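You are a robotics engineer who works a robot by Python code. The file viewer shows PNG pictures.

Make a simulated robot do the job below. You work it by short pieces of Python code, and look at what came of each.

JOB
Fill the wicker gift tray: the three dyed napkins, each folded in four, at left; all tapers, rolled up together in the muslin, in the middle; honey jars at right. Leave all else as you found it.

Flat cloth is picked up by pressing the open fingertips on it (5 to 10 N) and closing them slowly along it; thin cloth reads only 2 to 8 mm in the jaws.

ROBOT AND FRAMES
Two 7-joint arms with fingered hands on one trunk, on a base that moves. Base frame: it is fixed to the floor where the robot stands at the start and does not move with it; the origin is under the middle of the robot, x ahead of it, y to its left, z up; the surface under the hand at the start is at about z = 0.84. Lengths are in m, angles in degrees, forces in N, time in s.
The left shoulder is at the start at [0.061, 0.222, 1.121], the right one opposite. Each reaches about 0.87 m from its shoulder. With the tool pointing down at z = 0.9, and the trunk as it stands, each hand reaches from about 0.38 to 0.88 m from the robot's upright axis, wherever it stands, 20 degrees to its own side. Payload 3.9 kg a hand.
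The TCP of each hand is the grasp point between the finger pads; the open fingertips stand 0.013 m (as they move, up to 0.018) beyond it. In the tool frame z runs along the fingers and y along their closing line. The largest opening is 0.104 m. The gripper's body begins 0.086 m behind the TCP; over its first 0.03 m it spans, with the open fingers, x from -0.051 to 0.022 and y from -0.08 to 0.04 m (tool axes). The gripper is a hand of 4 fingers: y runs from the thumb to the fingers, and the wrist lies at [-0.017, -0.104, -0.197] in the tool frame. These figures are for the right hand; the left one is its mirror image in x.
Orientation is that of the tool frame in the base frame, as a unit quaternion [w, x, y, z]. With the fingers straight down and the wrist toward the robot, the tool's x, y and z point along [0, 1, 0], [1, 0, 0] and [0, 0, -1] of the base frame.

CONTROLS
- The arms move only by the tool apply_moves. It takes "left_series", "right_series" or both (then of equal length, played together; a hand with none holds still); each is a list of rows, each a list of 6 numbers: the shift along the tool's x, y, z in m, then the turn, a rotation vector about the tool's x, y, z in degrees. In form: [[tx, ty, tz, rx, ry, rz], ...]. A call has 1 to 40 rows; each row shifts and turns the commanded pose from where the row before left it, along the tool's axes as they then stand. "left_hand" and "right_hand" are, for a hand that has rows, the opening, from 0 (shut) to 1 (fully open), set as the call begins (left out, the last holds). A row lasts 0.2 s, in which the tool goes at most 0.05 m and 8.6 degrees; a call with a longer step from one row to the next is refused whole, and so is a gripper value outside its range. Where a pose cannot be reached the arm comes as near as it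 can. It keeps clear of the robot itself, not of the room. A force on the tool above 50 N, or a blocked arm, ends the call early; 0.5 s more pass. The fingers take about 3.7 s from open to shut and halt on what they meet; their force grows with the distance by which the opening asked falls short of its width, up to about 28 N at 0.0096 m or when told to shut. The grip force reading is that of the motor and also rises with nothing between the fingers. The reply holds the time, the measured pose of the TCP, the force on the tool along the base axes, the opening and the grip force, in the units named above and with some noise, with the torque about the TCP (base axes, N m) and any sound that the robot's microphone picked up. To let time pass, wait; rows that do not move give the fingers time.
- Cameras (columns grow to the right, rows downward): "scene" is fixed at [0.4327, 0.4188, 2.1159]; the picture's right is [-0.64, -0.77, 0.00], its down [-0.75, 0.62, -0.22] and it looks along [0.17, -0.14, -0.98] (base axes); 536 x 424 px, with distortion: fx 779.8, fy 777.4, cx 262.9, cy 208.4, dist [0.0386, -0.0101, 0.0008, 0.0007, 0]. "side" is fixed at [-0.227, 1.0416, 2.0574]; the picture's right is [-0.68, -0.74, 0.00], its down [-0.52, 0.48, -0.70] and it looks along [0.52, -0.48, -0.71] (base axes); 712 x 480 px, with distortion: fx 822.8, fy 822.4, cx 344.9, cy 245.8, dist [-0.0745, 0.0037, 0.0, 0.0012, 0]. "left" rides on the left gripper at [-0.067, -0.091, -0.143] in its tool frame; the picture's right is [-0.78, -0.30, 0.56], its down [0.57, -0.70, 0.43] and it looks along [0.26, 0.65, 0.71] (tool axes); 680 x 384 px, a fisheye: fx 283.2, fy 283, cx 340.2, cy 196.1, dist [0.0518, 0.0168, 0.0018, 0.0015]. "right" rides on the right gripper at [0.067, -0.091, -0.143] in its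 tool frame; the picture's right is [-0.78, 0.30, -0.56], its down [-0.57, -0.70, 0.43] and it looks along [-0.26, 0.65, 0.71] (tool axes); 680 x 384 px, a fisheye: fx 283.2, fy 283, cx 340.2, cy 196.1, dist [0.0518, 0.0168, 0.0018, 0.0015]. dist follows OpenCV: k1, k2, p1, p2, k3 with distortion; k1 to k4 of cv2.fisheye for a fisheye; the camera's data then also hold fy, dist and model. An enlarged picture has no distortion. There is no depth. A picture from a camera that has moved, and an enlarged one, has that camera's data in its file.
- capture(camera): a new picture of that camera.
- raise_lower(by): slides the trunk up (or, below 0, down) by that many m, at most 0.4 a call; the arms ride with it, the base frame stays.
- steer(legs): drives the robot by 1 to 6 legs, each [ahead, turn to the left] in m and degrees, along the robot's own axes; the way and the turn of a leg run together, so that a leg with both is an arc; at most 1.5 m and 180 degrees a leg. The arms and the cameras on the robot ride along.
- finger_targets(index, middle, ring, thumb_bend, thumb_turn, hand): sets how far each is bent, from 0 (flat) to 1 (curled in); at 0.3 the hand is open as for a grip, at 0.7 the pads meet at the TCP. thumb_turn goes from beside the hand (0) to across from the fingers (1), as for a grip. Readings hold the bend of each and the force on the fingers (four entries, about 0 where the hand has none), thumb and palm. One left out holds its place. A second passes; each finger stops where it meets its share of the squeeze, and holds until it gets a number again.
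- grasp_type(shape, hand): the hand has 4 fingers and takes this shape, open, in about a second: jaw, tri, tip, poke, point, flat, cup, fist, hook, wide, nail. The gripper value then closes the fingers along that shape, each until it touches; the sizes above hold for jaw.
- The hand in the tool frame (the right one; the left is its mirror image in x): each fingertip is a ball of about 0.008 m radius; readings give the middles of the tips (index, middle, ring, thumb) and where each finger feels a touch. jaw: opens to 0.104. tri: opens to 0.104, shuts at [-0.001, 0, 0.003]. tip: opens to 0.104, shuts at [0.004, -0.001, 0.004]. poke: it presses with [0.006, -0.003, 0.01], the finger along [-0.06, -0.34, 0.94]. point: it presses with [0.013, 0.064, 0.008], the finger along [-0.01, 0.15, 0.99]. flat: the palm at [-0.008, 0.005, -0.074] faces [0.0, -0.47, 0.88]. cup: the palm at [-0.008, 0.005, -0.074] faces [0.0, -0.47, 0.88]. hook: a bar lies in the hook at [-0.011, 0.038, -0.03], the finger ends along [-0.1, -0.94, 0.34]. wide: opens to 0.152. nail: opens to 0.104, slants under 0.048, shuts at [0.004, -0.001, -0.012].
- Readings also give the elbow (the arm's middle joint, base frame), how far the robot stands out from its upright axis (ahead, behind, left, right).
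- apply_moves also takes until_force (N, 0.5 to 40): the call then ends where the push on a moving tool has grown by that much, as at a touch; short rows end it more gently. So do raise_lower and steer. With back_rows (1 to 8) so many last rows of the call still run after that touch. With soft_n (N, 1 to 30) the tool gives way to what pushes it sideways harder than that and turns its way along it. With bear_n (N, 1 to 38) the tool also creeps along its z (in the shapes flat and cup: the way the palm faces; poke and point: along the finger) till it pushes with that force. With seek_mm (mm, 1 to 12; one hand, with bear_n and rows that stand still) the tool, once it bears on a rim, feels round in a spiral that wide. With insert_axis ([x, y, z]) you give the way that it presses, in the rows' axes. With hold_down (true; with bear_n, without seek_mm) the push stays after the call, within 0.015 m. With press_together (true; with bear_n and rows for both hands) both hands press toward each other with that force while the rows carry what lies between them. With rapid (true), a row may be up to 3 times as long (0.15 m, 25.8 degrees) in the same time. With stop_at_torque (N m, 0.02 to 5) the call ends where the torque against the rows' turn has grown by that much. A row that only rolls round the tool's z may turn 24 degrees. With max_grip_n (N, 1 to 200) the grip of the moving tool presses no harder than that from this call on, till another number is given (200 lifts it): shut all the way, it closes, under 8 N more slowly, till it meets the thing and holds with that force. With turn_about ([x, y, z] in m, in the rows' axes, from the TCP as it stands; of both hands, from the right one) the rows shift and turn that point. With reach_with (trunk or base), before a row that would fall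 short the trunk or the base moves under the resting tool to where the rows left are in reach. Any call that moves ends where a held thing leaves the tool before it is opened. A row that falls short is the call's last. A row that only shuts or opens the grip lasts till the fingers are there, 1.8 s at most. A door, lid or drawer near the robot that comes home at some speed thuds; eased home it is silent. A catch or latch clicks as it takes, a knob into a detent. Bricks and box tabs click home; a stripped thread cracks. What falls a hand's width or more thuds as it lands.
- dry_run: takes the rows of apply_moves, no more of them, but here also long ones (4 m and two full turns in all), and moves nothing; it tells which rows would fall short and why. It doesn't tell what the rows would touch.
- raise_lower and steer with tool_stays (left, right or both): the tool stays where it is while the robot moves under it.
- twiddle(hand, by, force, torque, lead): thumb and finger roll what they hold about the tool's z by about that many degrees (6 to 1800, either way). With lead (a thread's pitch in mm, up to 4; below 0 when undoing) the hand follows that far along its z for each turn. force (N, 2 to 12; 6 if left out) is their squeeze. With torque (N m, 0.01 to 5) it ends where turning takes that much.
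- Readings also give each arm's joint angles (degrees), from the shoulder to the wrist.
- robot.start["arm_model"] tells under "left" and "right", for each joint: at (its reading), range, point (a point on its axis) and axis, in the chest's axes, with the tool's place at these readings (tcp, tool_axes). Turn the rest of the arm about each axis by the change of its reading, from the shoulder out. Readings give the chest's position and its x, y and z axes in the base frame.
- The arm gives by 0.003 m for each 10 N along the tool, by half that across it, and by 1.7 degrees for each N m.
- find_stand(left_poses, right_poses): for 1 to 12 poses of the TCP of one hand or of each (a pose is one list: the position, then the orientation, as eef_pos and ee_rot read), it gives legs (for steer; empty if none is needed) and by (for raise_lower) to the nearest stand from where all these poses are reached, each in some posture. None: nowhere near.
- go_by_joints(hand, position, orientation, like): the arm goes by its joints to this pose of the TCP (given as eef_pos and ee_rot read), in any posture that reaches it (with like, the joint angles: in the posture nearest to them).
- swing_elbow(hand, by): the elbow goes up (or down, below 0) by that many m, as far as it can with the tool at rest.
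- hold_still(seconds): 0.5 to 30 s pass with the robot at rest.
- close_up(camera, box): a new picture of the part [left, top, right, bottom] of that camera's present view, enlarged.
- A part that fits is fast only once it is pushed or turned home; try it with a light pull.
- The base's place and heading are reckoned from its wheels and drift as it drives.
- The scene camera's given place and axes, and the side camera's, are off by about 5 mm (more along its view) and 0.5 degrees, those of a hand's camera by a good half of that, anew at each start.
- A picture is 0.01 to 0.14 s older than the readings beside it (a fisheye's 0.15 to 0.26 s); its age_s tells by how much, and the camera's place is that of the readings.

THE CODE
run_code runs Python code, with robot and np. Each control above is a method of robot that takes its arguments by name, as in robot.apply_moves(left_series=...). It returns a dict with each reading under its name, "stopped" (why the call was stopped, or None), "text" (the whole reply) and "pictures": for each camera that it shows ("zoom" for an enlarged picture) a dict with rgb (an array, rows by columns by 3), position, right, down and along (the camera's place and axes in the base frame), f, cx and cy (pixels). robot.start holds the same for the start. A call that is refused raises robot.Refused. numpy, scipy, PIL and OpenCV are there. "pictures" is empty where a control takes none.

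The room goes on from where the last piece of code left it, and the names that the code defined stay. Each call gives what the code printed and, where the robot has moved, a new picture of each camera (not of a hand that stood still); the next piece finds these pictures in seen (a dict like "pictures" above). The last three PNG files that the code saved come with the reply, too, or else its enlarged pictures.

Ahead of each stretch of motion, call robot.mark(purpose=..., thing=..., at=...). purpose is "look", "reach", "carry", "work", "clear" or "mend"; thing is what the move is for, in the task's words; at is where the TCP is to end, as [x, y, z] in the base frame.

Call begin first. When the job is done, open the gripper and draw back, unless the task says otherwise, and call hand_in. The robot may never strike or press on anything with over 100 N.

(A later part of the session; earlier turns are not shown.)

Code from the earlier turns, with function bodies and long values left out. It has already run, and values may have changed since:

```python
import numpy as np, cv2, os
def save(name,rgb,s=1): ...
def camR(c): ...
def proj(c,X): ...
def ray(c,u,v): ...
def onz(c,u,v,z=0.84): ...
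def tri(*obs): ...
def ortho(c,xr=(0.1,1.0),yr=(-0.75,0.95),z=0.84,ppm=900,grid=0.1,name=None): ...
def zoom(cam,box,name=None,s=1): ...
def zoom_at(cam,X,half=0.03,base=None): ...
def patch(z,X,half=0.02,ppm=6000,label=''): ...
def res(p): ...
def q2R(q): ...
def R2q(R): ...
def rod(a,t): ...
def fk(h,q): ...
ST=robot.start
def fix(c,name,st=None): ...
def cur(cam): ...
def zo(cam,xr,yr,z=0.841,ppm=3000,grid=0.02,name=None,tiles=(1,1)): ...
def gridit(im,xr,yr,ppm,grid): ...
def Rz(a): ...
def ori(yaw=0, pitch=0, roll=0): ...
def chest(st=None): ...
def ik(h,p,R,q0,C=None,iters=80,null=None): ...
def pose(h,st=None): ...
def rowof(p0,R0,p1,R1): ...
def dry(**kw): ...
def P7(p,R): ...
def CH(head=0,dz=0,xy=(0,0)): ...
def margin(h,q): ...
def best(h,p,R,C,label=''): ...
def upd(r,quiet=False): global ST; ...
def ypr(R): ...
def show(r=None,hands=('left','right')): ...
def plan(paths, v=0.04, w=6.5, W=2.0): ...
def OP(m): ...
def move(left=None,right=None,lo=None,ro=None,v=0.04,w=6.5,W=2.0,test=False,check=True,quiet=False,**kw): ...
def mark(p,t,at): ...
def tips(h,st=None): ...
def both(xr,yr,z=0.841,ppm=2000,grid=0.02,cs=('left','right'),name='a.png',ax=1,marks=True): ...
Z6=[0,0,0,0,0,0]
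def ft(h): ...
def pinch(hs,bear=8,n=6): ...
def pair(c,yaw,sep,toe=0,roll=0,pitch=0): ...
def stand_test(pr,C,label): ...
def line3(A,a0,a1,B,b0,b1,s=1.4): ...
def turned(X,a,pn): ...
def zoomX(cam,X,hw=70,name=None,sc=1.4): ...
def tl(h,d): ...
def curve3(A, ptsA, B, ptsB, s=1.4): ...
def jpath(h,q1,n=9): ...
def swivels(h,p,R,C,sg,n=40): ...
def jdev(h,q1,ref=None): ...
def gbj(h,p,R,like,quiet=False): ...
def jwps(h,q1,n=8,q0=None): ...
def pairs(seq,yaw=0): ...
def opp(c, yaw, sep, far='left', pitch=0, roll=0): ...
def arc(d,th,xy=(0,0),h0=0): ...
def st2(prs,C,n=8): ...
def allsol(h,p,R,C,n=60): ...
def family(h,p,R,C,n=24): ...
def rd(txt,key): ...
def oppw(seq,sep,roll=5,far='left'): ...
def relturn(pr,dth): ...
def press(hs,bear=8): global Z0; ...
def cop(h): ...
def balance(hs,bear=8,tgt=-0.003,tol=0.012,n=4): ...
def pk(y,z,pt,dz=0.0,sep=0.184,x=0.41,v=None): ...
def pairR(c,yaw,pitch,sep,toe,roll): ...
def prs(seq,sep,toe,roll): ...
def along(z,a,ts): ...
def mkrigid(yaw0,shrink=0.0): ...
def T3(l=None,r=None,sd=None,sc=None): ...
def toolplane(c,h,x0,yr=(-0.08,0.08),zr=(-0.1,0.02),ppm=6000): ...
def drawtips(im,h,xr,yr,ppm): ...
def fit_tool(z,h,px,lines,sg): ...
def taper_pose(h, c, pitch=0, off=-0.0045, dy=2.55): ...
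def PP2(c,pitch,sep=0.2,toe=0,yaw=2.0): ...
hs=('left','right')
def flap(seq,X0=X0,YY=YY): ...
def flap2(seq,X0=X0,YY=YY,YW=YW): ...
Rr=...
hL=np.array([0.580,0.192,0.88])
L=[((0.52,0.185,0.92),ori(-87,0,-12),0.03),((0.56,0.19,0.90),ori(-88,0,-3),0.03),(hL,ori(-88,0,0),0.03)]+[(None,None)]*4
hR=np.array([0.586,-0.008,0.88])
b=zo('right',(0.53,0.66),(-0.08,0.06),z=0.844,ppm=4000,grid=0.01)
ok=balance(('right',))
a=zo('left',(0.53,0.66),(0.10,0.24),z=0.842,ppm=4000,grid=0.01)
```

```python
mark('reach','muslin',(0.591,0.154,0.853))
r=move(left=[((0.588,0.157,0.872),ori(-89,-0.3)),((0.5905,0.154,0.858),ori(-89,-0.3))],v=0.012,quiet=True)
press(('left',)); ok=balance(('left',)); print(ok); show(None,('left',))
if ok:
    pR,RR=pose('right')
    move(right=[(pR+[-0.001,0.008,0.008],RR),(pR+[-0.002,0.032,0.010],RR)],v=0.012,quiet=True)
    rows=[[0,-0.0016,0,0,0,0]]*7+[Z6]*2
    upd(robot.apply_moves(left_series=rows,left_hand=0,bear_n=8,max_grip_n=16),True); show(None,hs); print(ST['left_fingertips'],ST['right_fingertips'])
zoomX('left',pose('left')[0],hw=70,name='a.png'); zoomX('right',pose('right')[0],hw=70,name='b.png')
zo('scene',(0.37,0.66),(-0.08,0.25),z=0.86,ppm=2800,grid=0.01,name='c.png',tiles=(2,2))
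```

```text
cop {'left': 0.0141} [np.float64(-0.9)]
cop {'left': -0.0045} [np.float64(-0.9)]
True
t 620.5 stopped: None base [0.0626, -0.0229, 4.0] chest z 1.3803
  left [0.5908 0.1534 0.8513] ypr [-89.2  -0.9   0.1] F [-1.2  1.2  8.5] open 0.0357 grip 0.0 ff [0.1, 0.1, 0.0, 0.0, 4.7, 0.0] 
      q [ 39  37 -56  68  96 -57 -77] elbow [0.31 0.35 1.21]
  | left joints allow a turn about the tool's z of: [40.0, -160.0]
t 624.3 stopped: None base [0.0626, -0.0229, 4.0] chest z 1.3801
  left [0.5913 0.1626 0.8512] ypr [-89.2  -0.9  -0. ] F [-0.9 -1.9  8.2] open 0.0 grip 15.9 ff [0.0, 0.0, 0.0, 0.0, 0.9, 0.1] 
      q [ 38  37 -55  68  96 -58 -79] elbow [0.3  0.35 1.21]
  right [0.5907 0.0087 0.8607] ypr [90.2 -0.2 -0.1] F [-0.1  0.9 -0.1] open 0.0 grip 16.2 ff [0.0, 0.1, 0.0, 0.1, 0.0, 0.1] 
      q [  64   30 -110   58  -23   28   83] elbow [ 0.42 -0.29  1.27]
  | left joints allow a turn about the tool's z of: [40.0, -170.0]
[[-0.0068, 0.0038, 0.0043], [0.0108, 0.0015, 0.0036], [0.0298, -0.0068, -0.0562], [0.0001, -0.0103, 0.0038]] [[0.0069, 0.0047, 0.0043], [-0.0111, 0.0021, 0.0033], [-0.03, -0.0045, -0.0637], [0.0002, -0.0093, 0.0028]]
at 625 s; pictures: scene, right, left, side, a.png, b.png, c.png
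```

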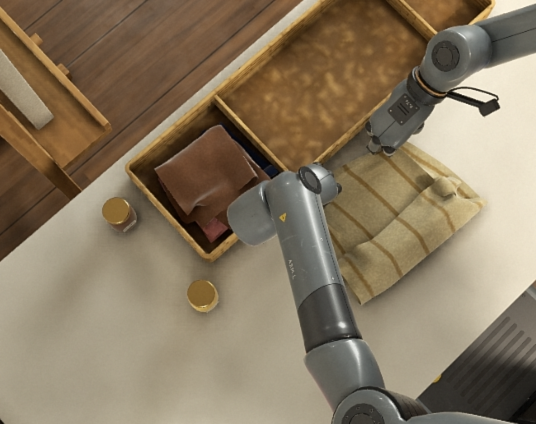

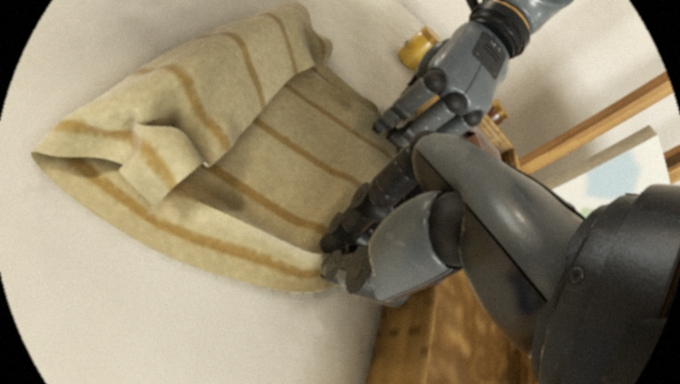

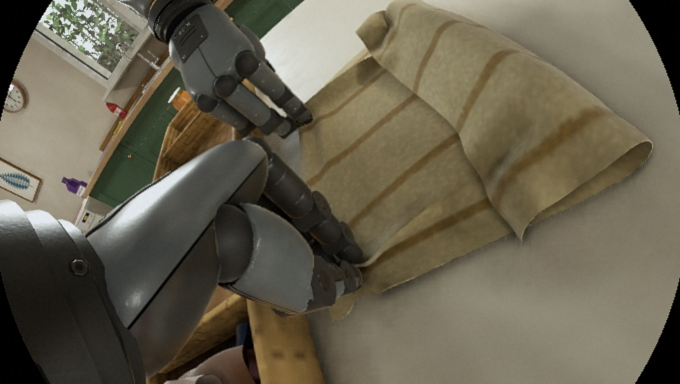

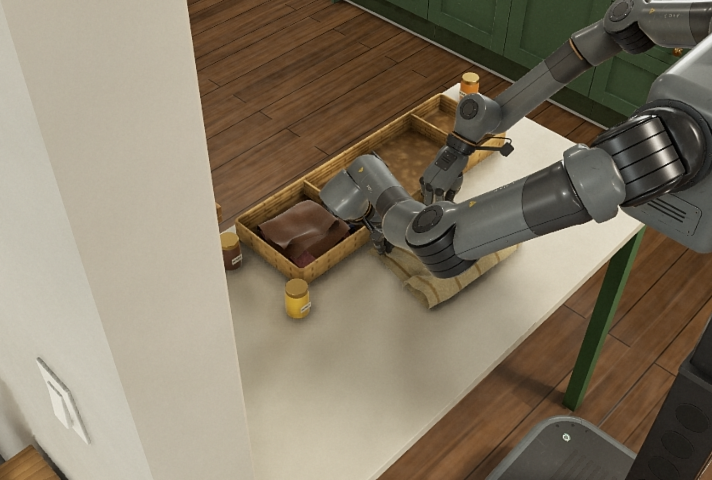

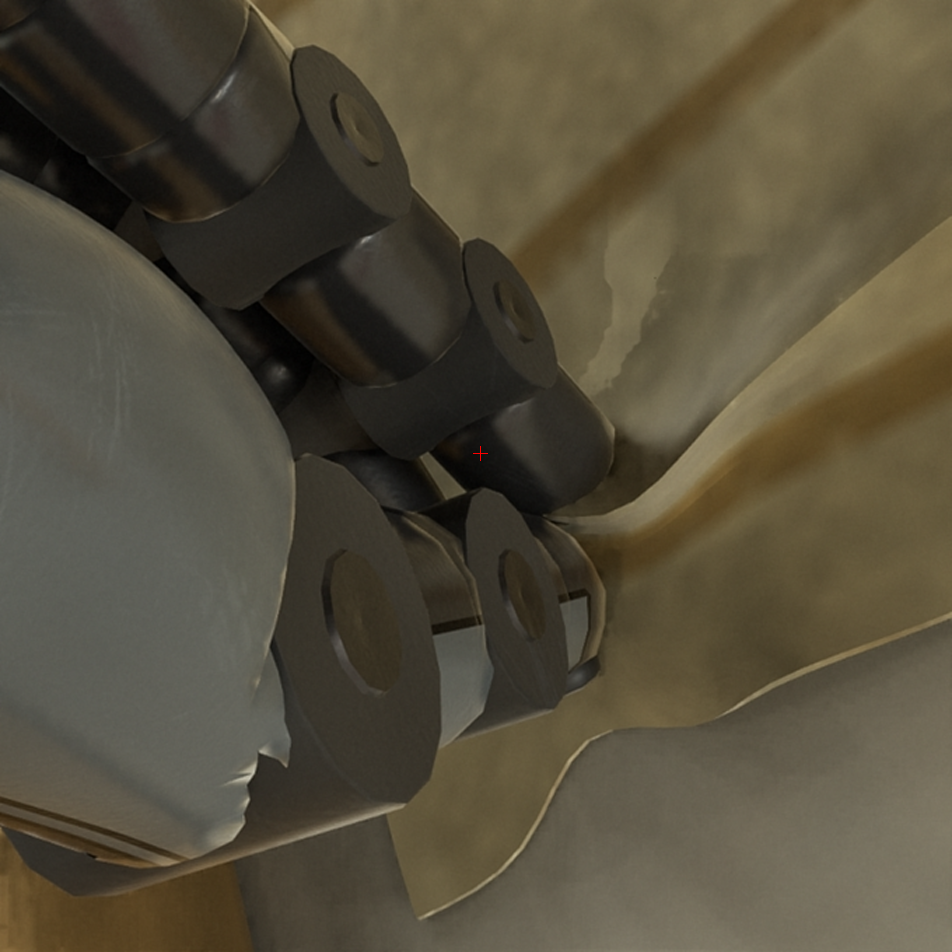

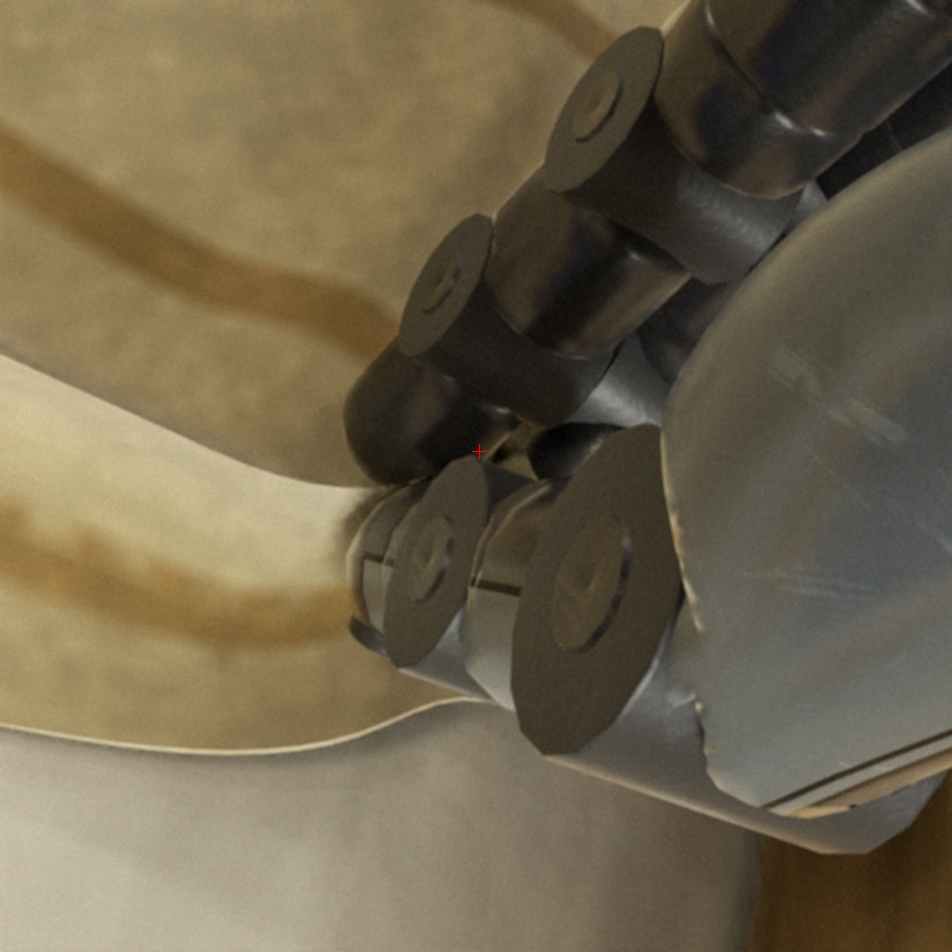

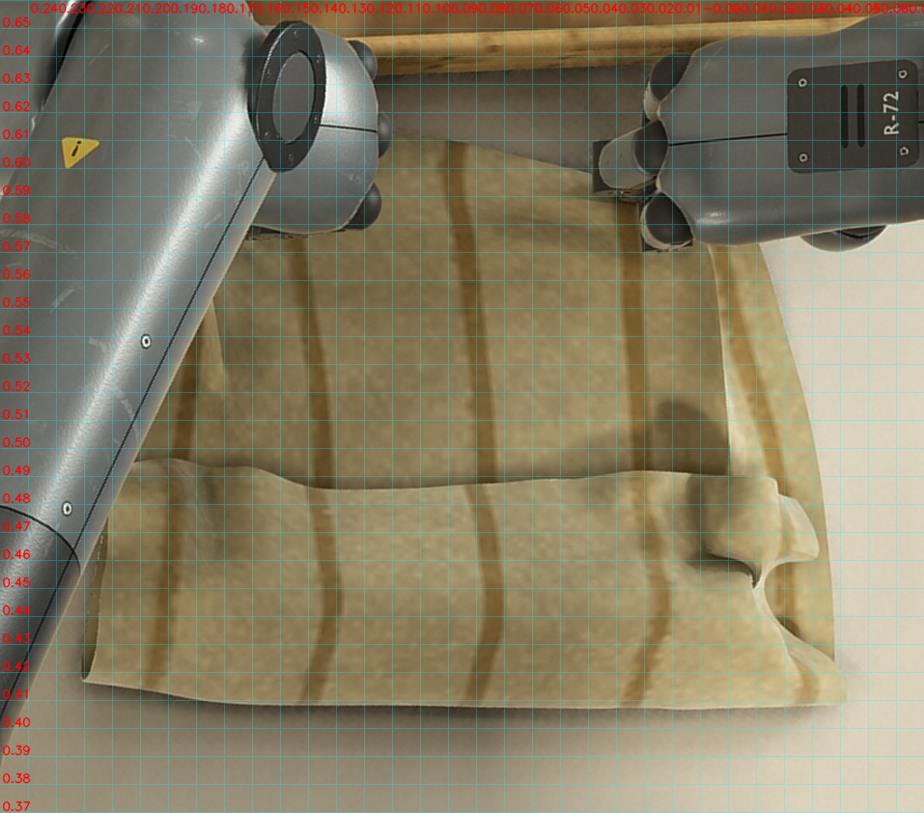

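```python
X1={'left':0.480,'right':0.483}; Y1={'left':0.154,'right':0.000}; W1={'left':-89,'right':90}
def flap3(seq): return flap2(seq,X1,Y1,W1)
for rm in (-45,-55,-65):
    seq=[(0.100,0.03,-6),(0.068,0.070,-20),(0.01,0.094,rm*0.7),(-0.034,0.086,rm),(-0.056,0.066,rm),(-0.064,0.046,rm),(-0.085,0.052,rm*0.85),(-0.09,0.09,rm*0.5,0.02,0.02)]
    print(rm); move(**flap3(seq),test=True)
```

```text
-45
14 rows; every row is in reach
-55
16 rows; every row is in reach
-65
19 rows; every row is in reach
at 625 s; pictures: scene, side
```

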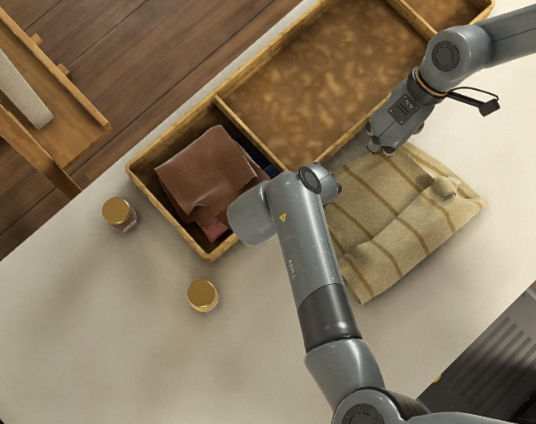

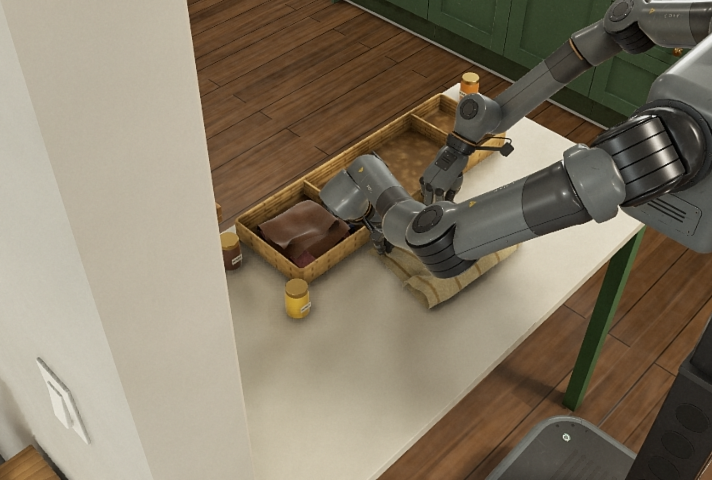

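```python
mark('work','muslin',(0.43,0.0,0.925))
move(**flap3([(0.102,0.022,-4,0.008),(0.070,0.068,-20),(0.012,0.094,-40),(-0.036,0.084,-55)]),v=0.016,w=5.5)
zo('scene',(0.37,0.56),(-0.08,0.25),z=0.87,ppm=2800,grid=0.01,name='c.png',tiles=(1,2))
zoomX('side',[0.45,0.10,0.88],hw=75,name='a.png')
```

```text
t 628.5 stopped: None base [0.0626, -0.0229, 4.0] chest z 1.3805
  left [0.4354 0.1555 0.9283] ypr [-89.3  -0.5  54.9] F [ 1.   0.5 -0.5] open 0.0 grip 16.3 ff [0.0, 0.1, 0.0, 0.0, 0.0, 0.0] 
      q [-25  53 -40 122  15  -4 -62] elbow [0.01 0.41 1.21]
  right [0.4397 0.0007 0.9327] ypr [ 89.9   0.5 -55. ] F [0.1 0.6 0.5] open 0.0 grip 15.5 ff [0.0, 0.0, 0.0, 0.0, 0.0, 0.1] 
      q [  60   40 -128  111  -45  -64   60] elbow [ 0.4  -0.35  1.27]
  | left joints allow a turn about the tool's z of: [210.0, -140.0]
  | right joints allow a turn about the tool's z of: [170.0, -90.0]
at 632 s; pictures: scene, right, left, side, c.png, a.png
```

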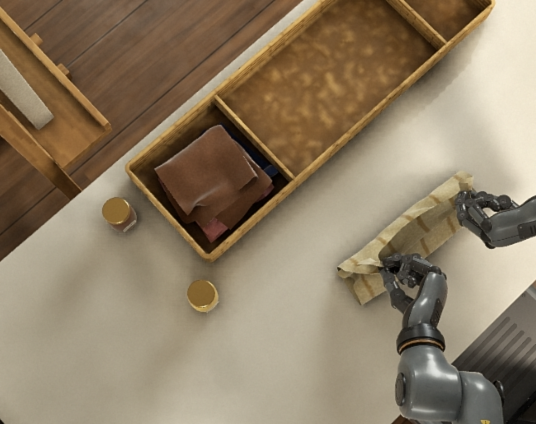

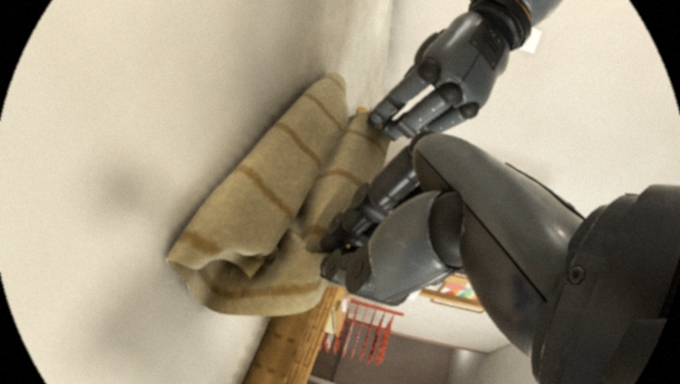

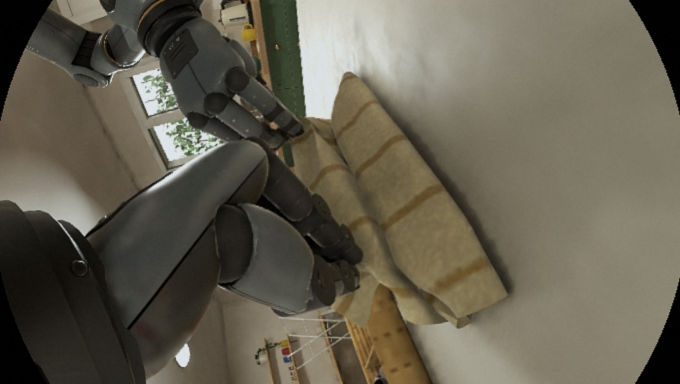

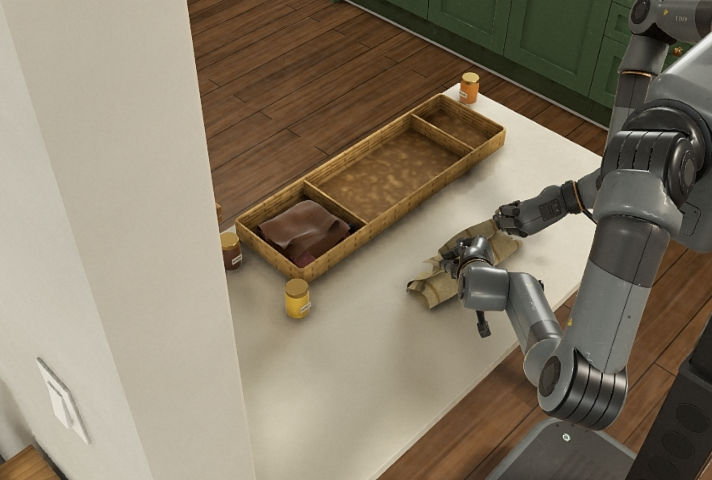

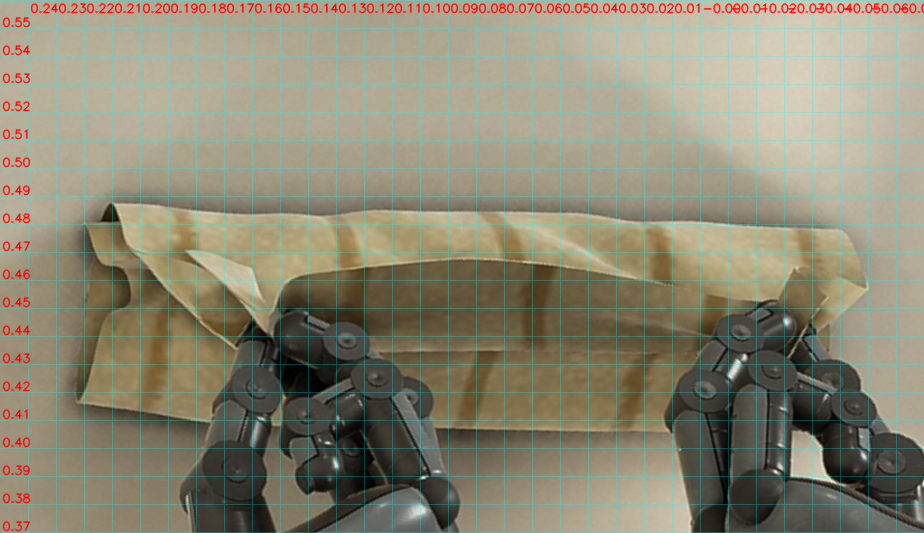

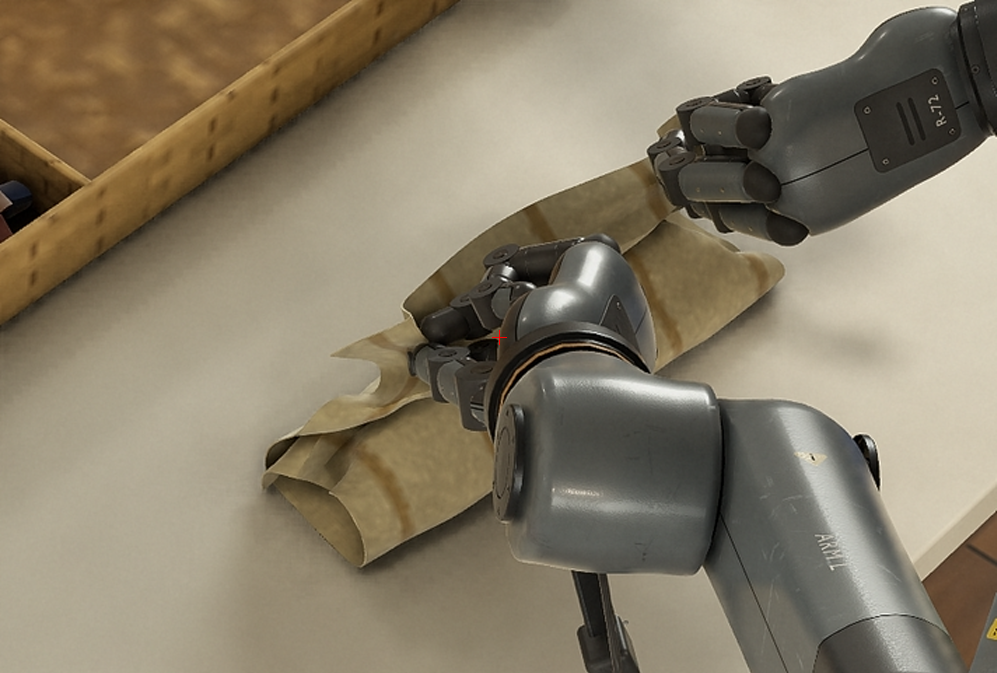

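```python
seq=flap3([(-0.058,0.066,-57),(-0.074,0.042,-57)])
if move(**seq,test=True):
    mark('work','muslin',(0.40,0.0,0.891))
    move(**seq,v=0.008)
    zo('scene',(0.35,0.54),(-0.08,0.25),z=0.87,ppm=2800,grid=0.01,name='c.png',tiles=(1,2))
    zoomX('side',[0.44,0.13,0.87],hw=65,name='a.png')
```

```text
4 rows; every row is in reach
t 638.0 stopped: None base [0.0626, -0.0229, 4.0] chest z 1.38
  left [0.3979 0.1541 0.8894] ypr [-89.4  -1.   56.9] F [ 1.2  0.4 -0.2] open 0.0 grip 15.8 ff [0.0, 0.1, 0.1, 0.0, 0.0, 0.1] 
      q [-30  49 -42 116  12   4 -67] elbow [-0.02  0.4   1.2 ]
  right [0.4003 0.001  0.8908] ypr [ 89.9  -0.3 -56.7] F [0.3 0.3 1.3] open 0.0 grip 16.0 ff [0.1, 0.1, 0.1, 0.1, 0.0, 0.0] 
      q [  49   36 -127  104  -52  -66   60] elbow [ 0.37 -0.35  1.22]
  | left joints allow a turn about the tool's z of: [210.0, -170.0]
  | right joints allow a turn about the tool's z of: [150.0, -120.0]
at 638 s; pictures: scene, right, left, side, c.png, a.png
```

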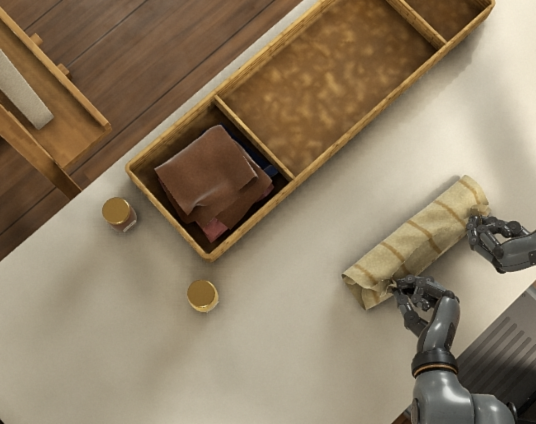

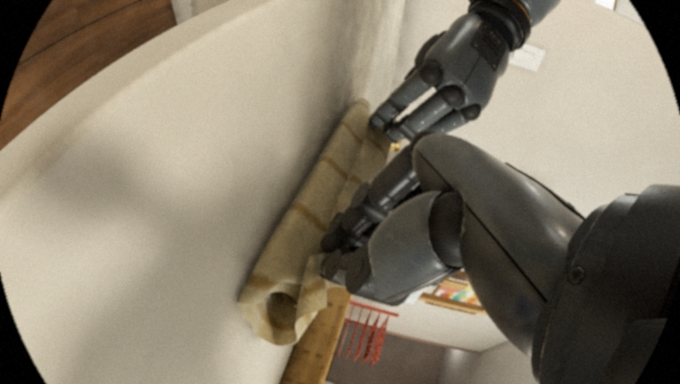

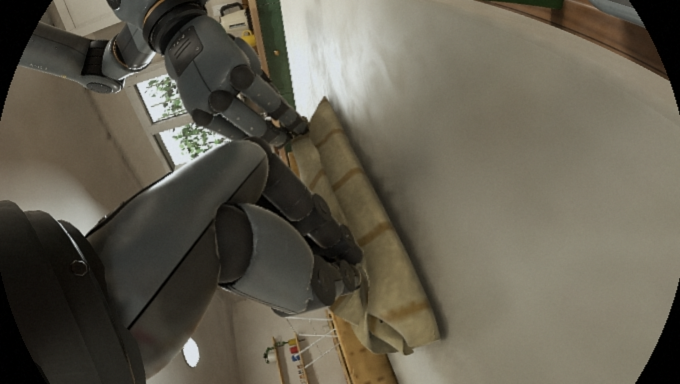

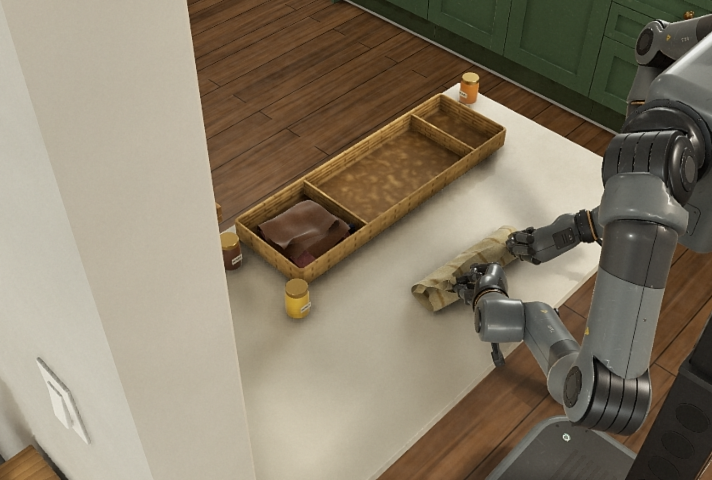

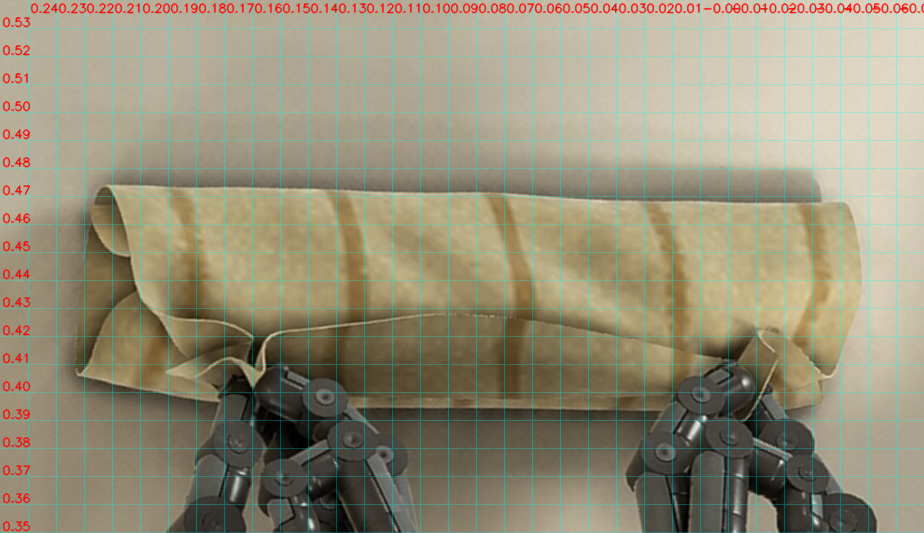

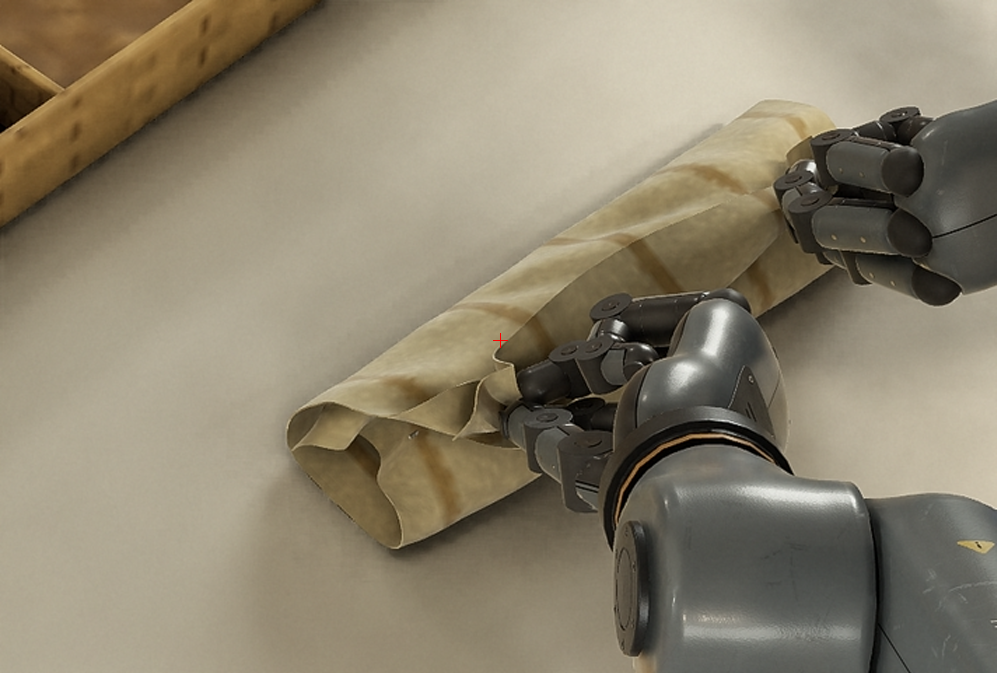

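```python
seq=flap3([(-0.090,0.027,-57)]); out=flap3([(-0.108,0.032,-52,0.008,0.008),(-0.112,0.07,-30,0.02,0.015)])
if move(left=seq['left']+out['left'],right=seq['right']+out['right'],test=True):
    mark('work','muslin',(0.385,0.0,0.876))
    move(**seq,v=0.008)
    mark('clear','muslin',(0.366,-0.015,0.922))
    upd(robot.apply_moves(left_series=[Z6]*3,right_series=[Z6]*3,left_hand=OP(0.022),right_hand=OP(0.022)),True)
    move(**out,w=4)
    zo('scene',(0.33,0.52),(-0.08,0.25),z=0.86,ppm=2800,grid=0.01,name='c.png',tiles=(1,2))
    zoomX('side',[0.43,0.13,0.87],hw=65,name='a.png')
```

```text
9 rows; every row is in reach
t 639.5 stopped: None base [0.0626, -0.0229, 4.0] chest z 1.381
  left [0.3807 0.1538 0.8753] ypr [-89.4  -1.   56.9] F [1.3 0.5 0.4] open 0.0 grip 16.1 ff [0.1, 0.0, 0.0, 0.0, 0.1, 0.1] 
      q [-32  48 -42 114  12   7 -68] elbow [-0.02  0.39  1.2 ]
  right [ 0.3842 -0.0005  0.876 ] ypr [ 89.9  -0.1 -57.1] F [0.4 0.5 1.5] open 0.0 grip 16.3 ff [0.0, 0.0, 0.0, 0.0, 0.0, 0.1] 
      q [  44   35 -125  100  -55  -66   58] elbow [ 0.35 -0.35  1.2 ]
  | left joints allow a turn about the tool's z of: [220.0, -180.0]
  | right joints allow a turn about the tool's z of: [140.0, -130.0]
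t 643.6 stopped: None base [0.0626, -0.0229, 4.0] chest z 1.3797
  left [0.3631 0.1687 0.9223] ypr [-89.3  -0.4  30.2] F [ 0.4  0.4 -0.6] open 0.0225 grip 0.1 ff [0.0, 0.0, 0.0, 0.0, 0.0, 0.0] 
      q [-20  72 -45 134  30 -17 -47] elbow [0.05 0.47 1.28]
  right [ 0.366  -0.0152  0.9213] ypr [ 90.3   0.2 -30. ] F [-0.2  0.1  0.2] open 0.0213 grip 0.1 ff [0.0, 0.0, 0.0, 0.0, 0.1, 0.0] 
      q [  57   50 -124  123  -34  -46   59] elbow [ 0.38 -0.4   1.28]
  | left joints allow a turn about the tool's z of: [220.0, -90.0]
  | right joints allow a turn about the tool's z of: [190.0, -80.0]
at 644 s; pictures: scene, right, left, side, c.png, a.png
```

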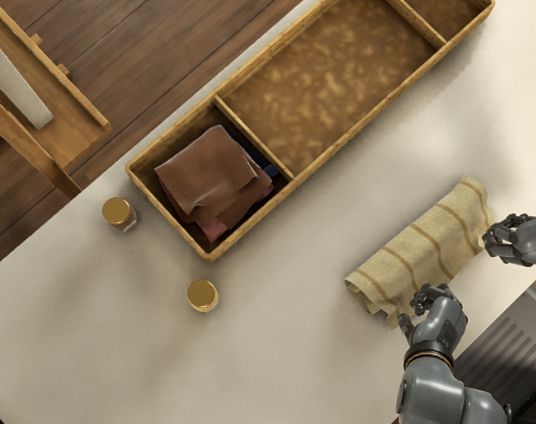

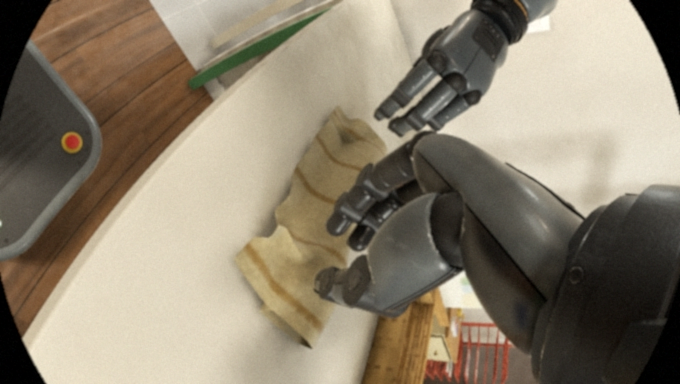

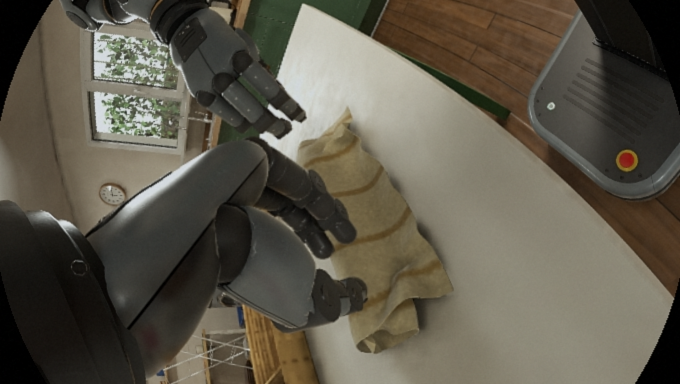

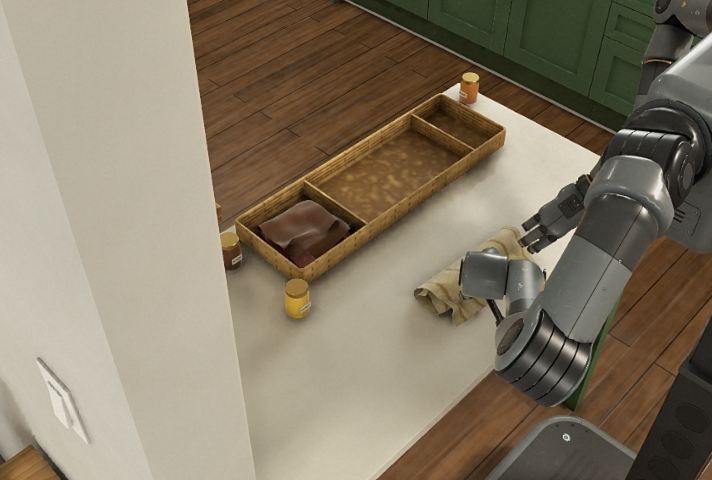

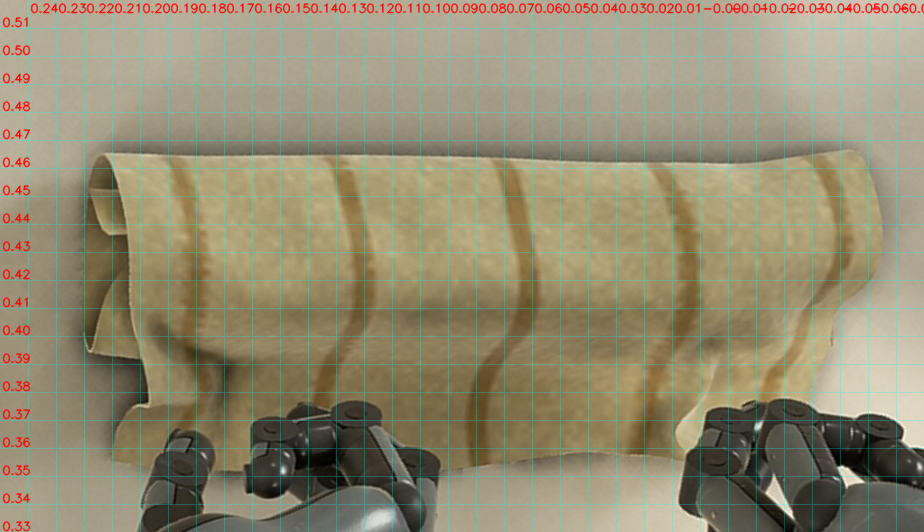

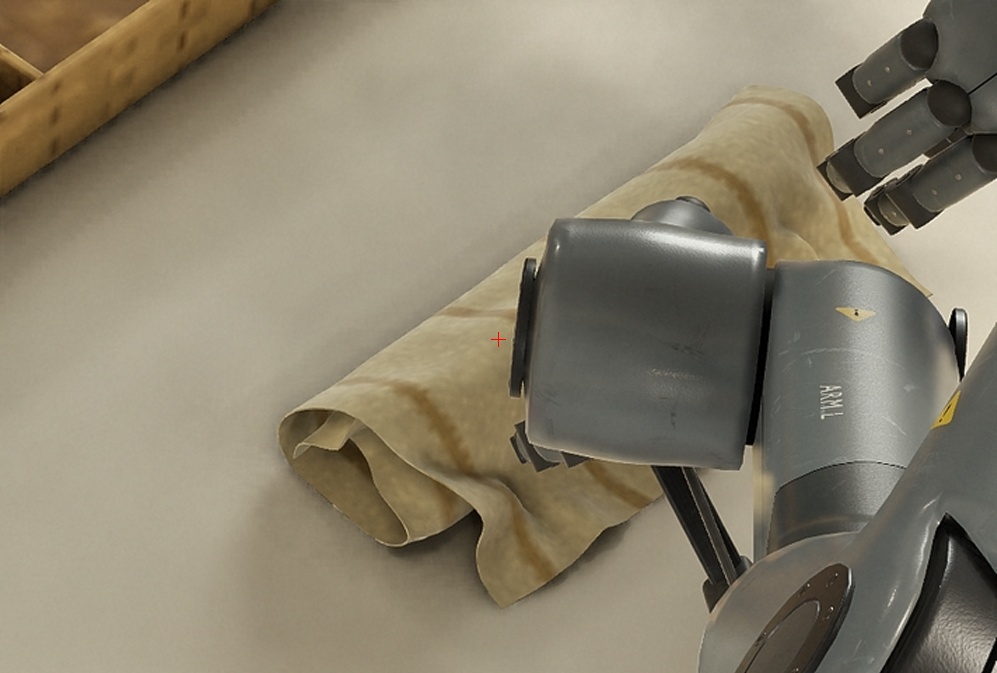

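```python
def r1(p,R,h='right'): return {h:(np.array(p,float),R)}
for dz in (0.26,0.22,0.18):
    C=CH(4,dz,(0.0626,-0.0229))
    print(dz,st2([r1((0.425,0.085,0.855),ori(0)),r1((0.425,0.085,0.94),ori(0)),r1((0.775,-0.003,0.92),ori(2.6)),r1((0.775,-0.003,0.885),ori(2.6)),r1((0.74,-0.003,0.858),ori(2.6))],C,n=10))
zo('scene',(0.61,0.87),(-0.20,0.21),z=0.888,ppm=2400,grid=0.02,name='a.png',tiles=(1,2))
zc=zoomX('scene',[0.69,0.42,0.89],hw=85,name='b.png'); zs=zoomX('side',[0.69,0.42,0.89],hw=60,name='c.png')
```

```text
0.26 r  35 | r  28 | r  34 | r  33 | r  35 |
0.22 r  30 | r  25 | r  46 | r  40 | r  45 |
0.18 r  26 | r  16 | r  46 | r  44 | r  49 |
at 644 s; pictures: a.png, b.png, c.png
```

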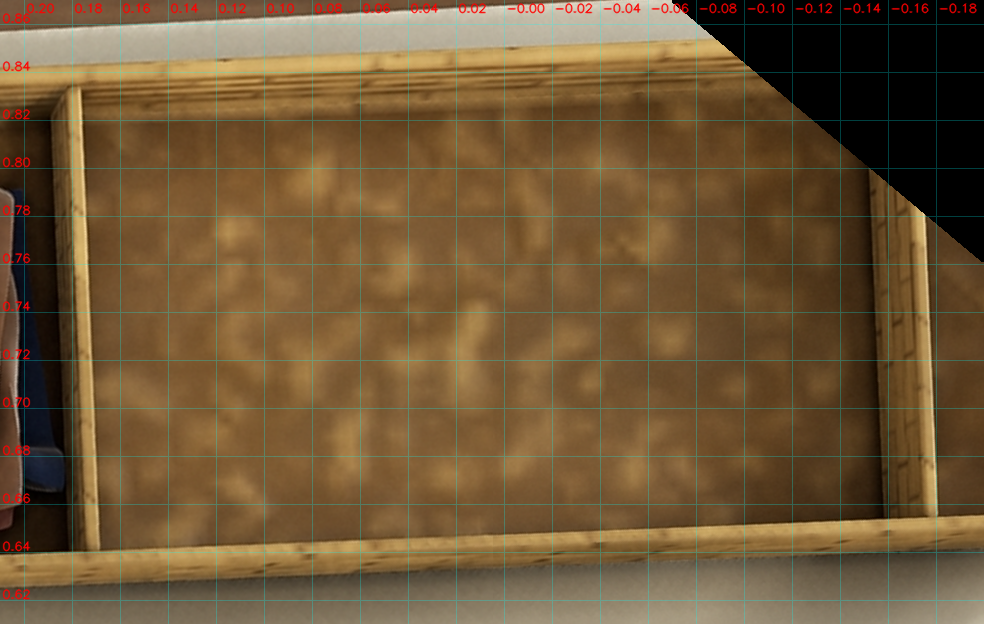

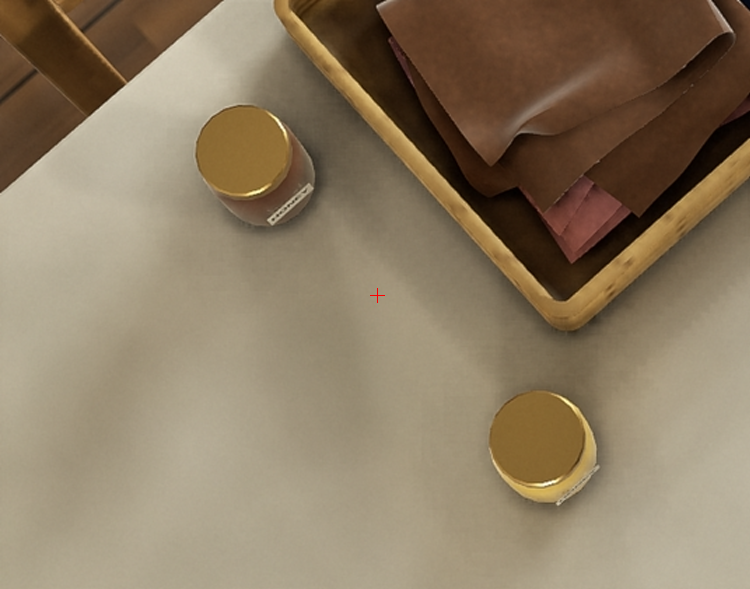

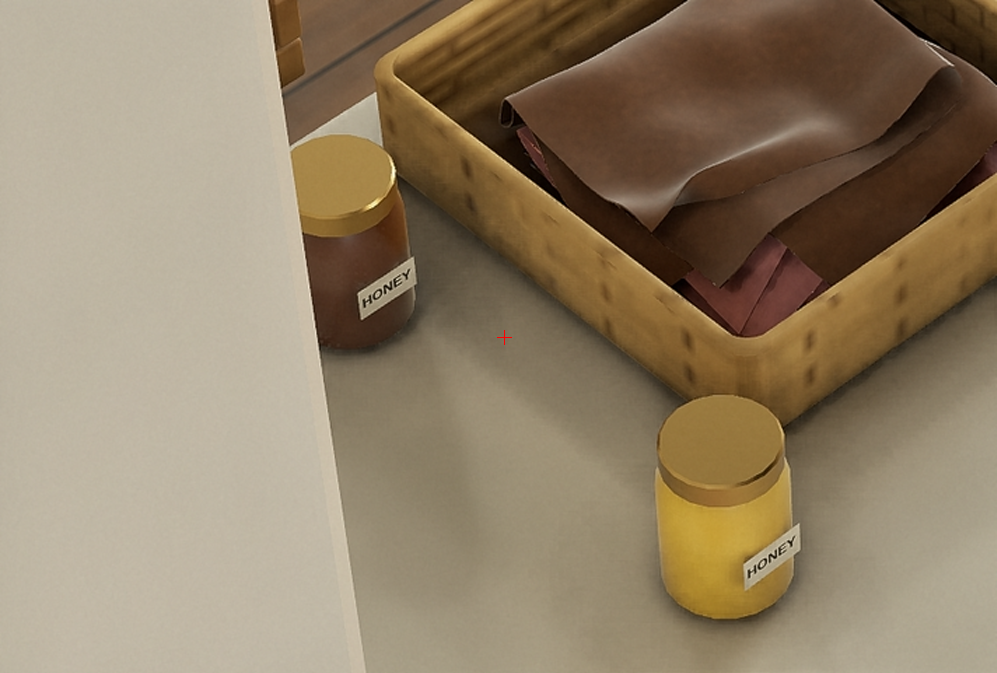

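```python
JY,e1=T3(sd=(720,441),sc=(537,437)); JB,e2=T3(sd=(337,177),sc=(243,149)); print(JY,e1,JB,e2)
L=[((0.42,0.27,0.95),ori(-60,0,12)),((0.53,0.38,0.975),ori(-15,0))]
Rr=[((0.40,0.02,0.93),ori(55,0,-12)),((0.43,0.083,0.925),ori(-0.5,0))]
if move(left=L,right=Rr,test=True):
    mark('reach','rolled tapers',(0.43,0.083,0.925))
    move(left=L,right=Rr,lo=0.07,ro=0.104,v=0.03)
    upd(robot.grasp_type(shape='jaw',hand='right'),True); show(None,('right',)); print(ST['right_fingertips'])
    b=zo('right',(0.33,0.51),(-0.02,0.25),z=0.853,ppm=3400,grid=0.01,tiles=(1,2)); drawtips(b,'right',(0.33,0.51),(-0.02,0.25),3400); save('a.png',b)
    zoomX('left',[0.42,0.19,0.865],hw=50,name='b.png')
```

```text
[0.5901 0.4051 0.9074] [0.0001, 0.0001] [0.7788 0.4247 0.9065] [0.0004, 0.0004]
17 rows; every row is in reach
t 647.4 stopped: None base [0.0626, -0.0229, 4.0] chest z 1.3795
  left [0.5291 0.3806 0.9749] ypr [-15.   -0.1  -0.1] F [-0.5  0.2 -0.4] open 0.0699 grip 0.0 ff [0.1, 0.0, 0.0, 0.0, 0.0, 0.0] 
      q [ -8  68 -18 113  52 -40  11] elbow [0.09 0.47 1.26]
  right [0.4305 0.0832 0.9247] ypr [-0.6  0.   0.2] F [0.1 0.2 0.1] open 0.0963 grip 0.1 ff [0.0, 0.1, 0.0, 0.1, 0.0, 0.0] 
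      q [ 36  20 -91 105  -2 -91 105] elbow [ 0.33 -0.28  1.15]
  | left joints allow a turn about the tool's z of: [190.0, -160.0]
  | right joints allow a turn about the tool's z of: [40.0, -200.0]
t 648.9 stopped: None base [0.0626, -0.0229, 4.0] chest z 1.3795
  right [0.4305 0.0832 0.9247] ypr [-0.5  0.   0.2] F [0.  0.3 0. ] open 0.0963 grip 0.0 ff [0.0, 0.0, 0.0, 0.0, 0.1, 0.0] 
      q [ 36  20 -91 105  -2 -91 105] elbow [ 0.33 -0.28  1.16]
[[0.0121, 0.0582, 0.0037], [-0.0101, 0.06, 0.0037], [-0.0337, 0.0517, 0.0021], [-0.0003, -0.0593, 0.0008]]
at 652 s; pictures: scene, right, left, side, a.png, b.png
```

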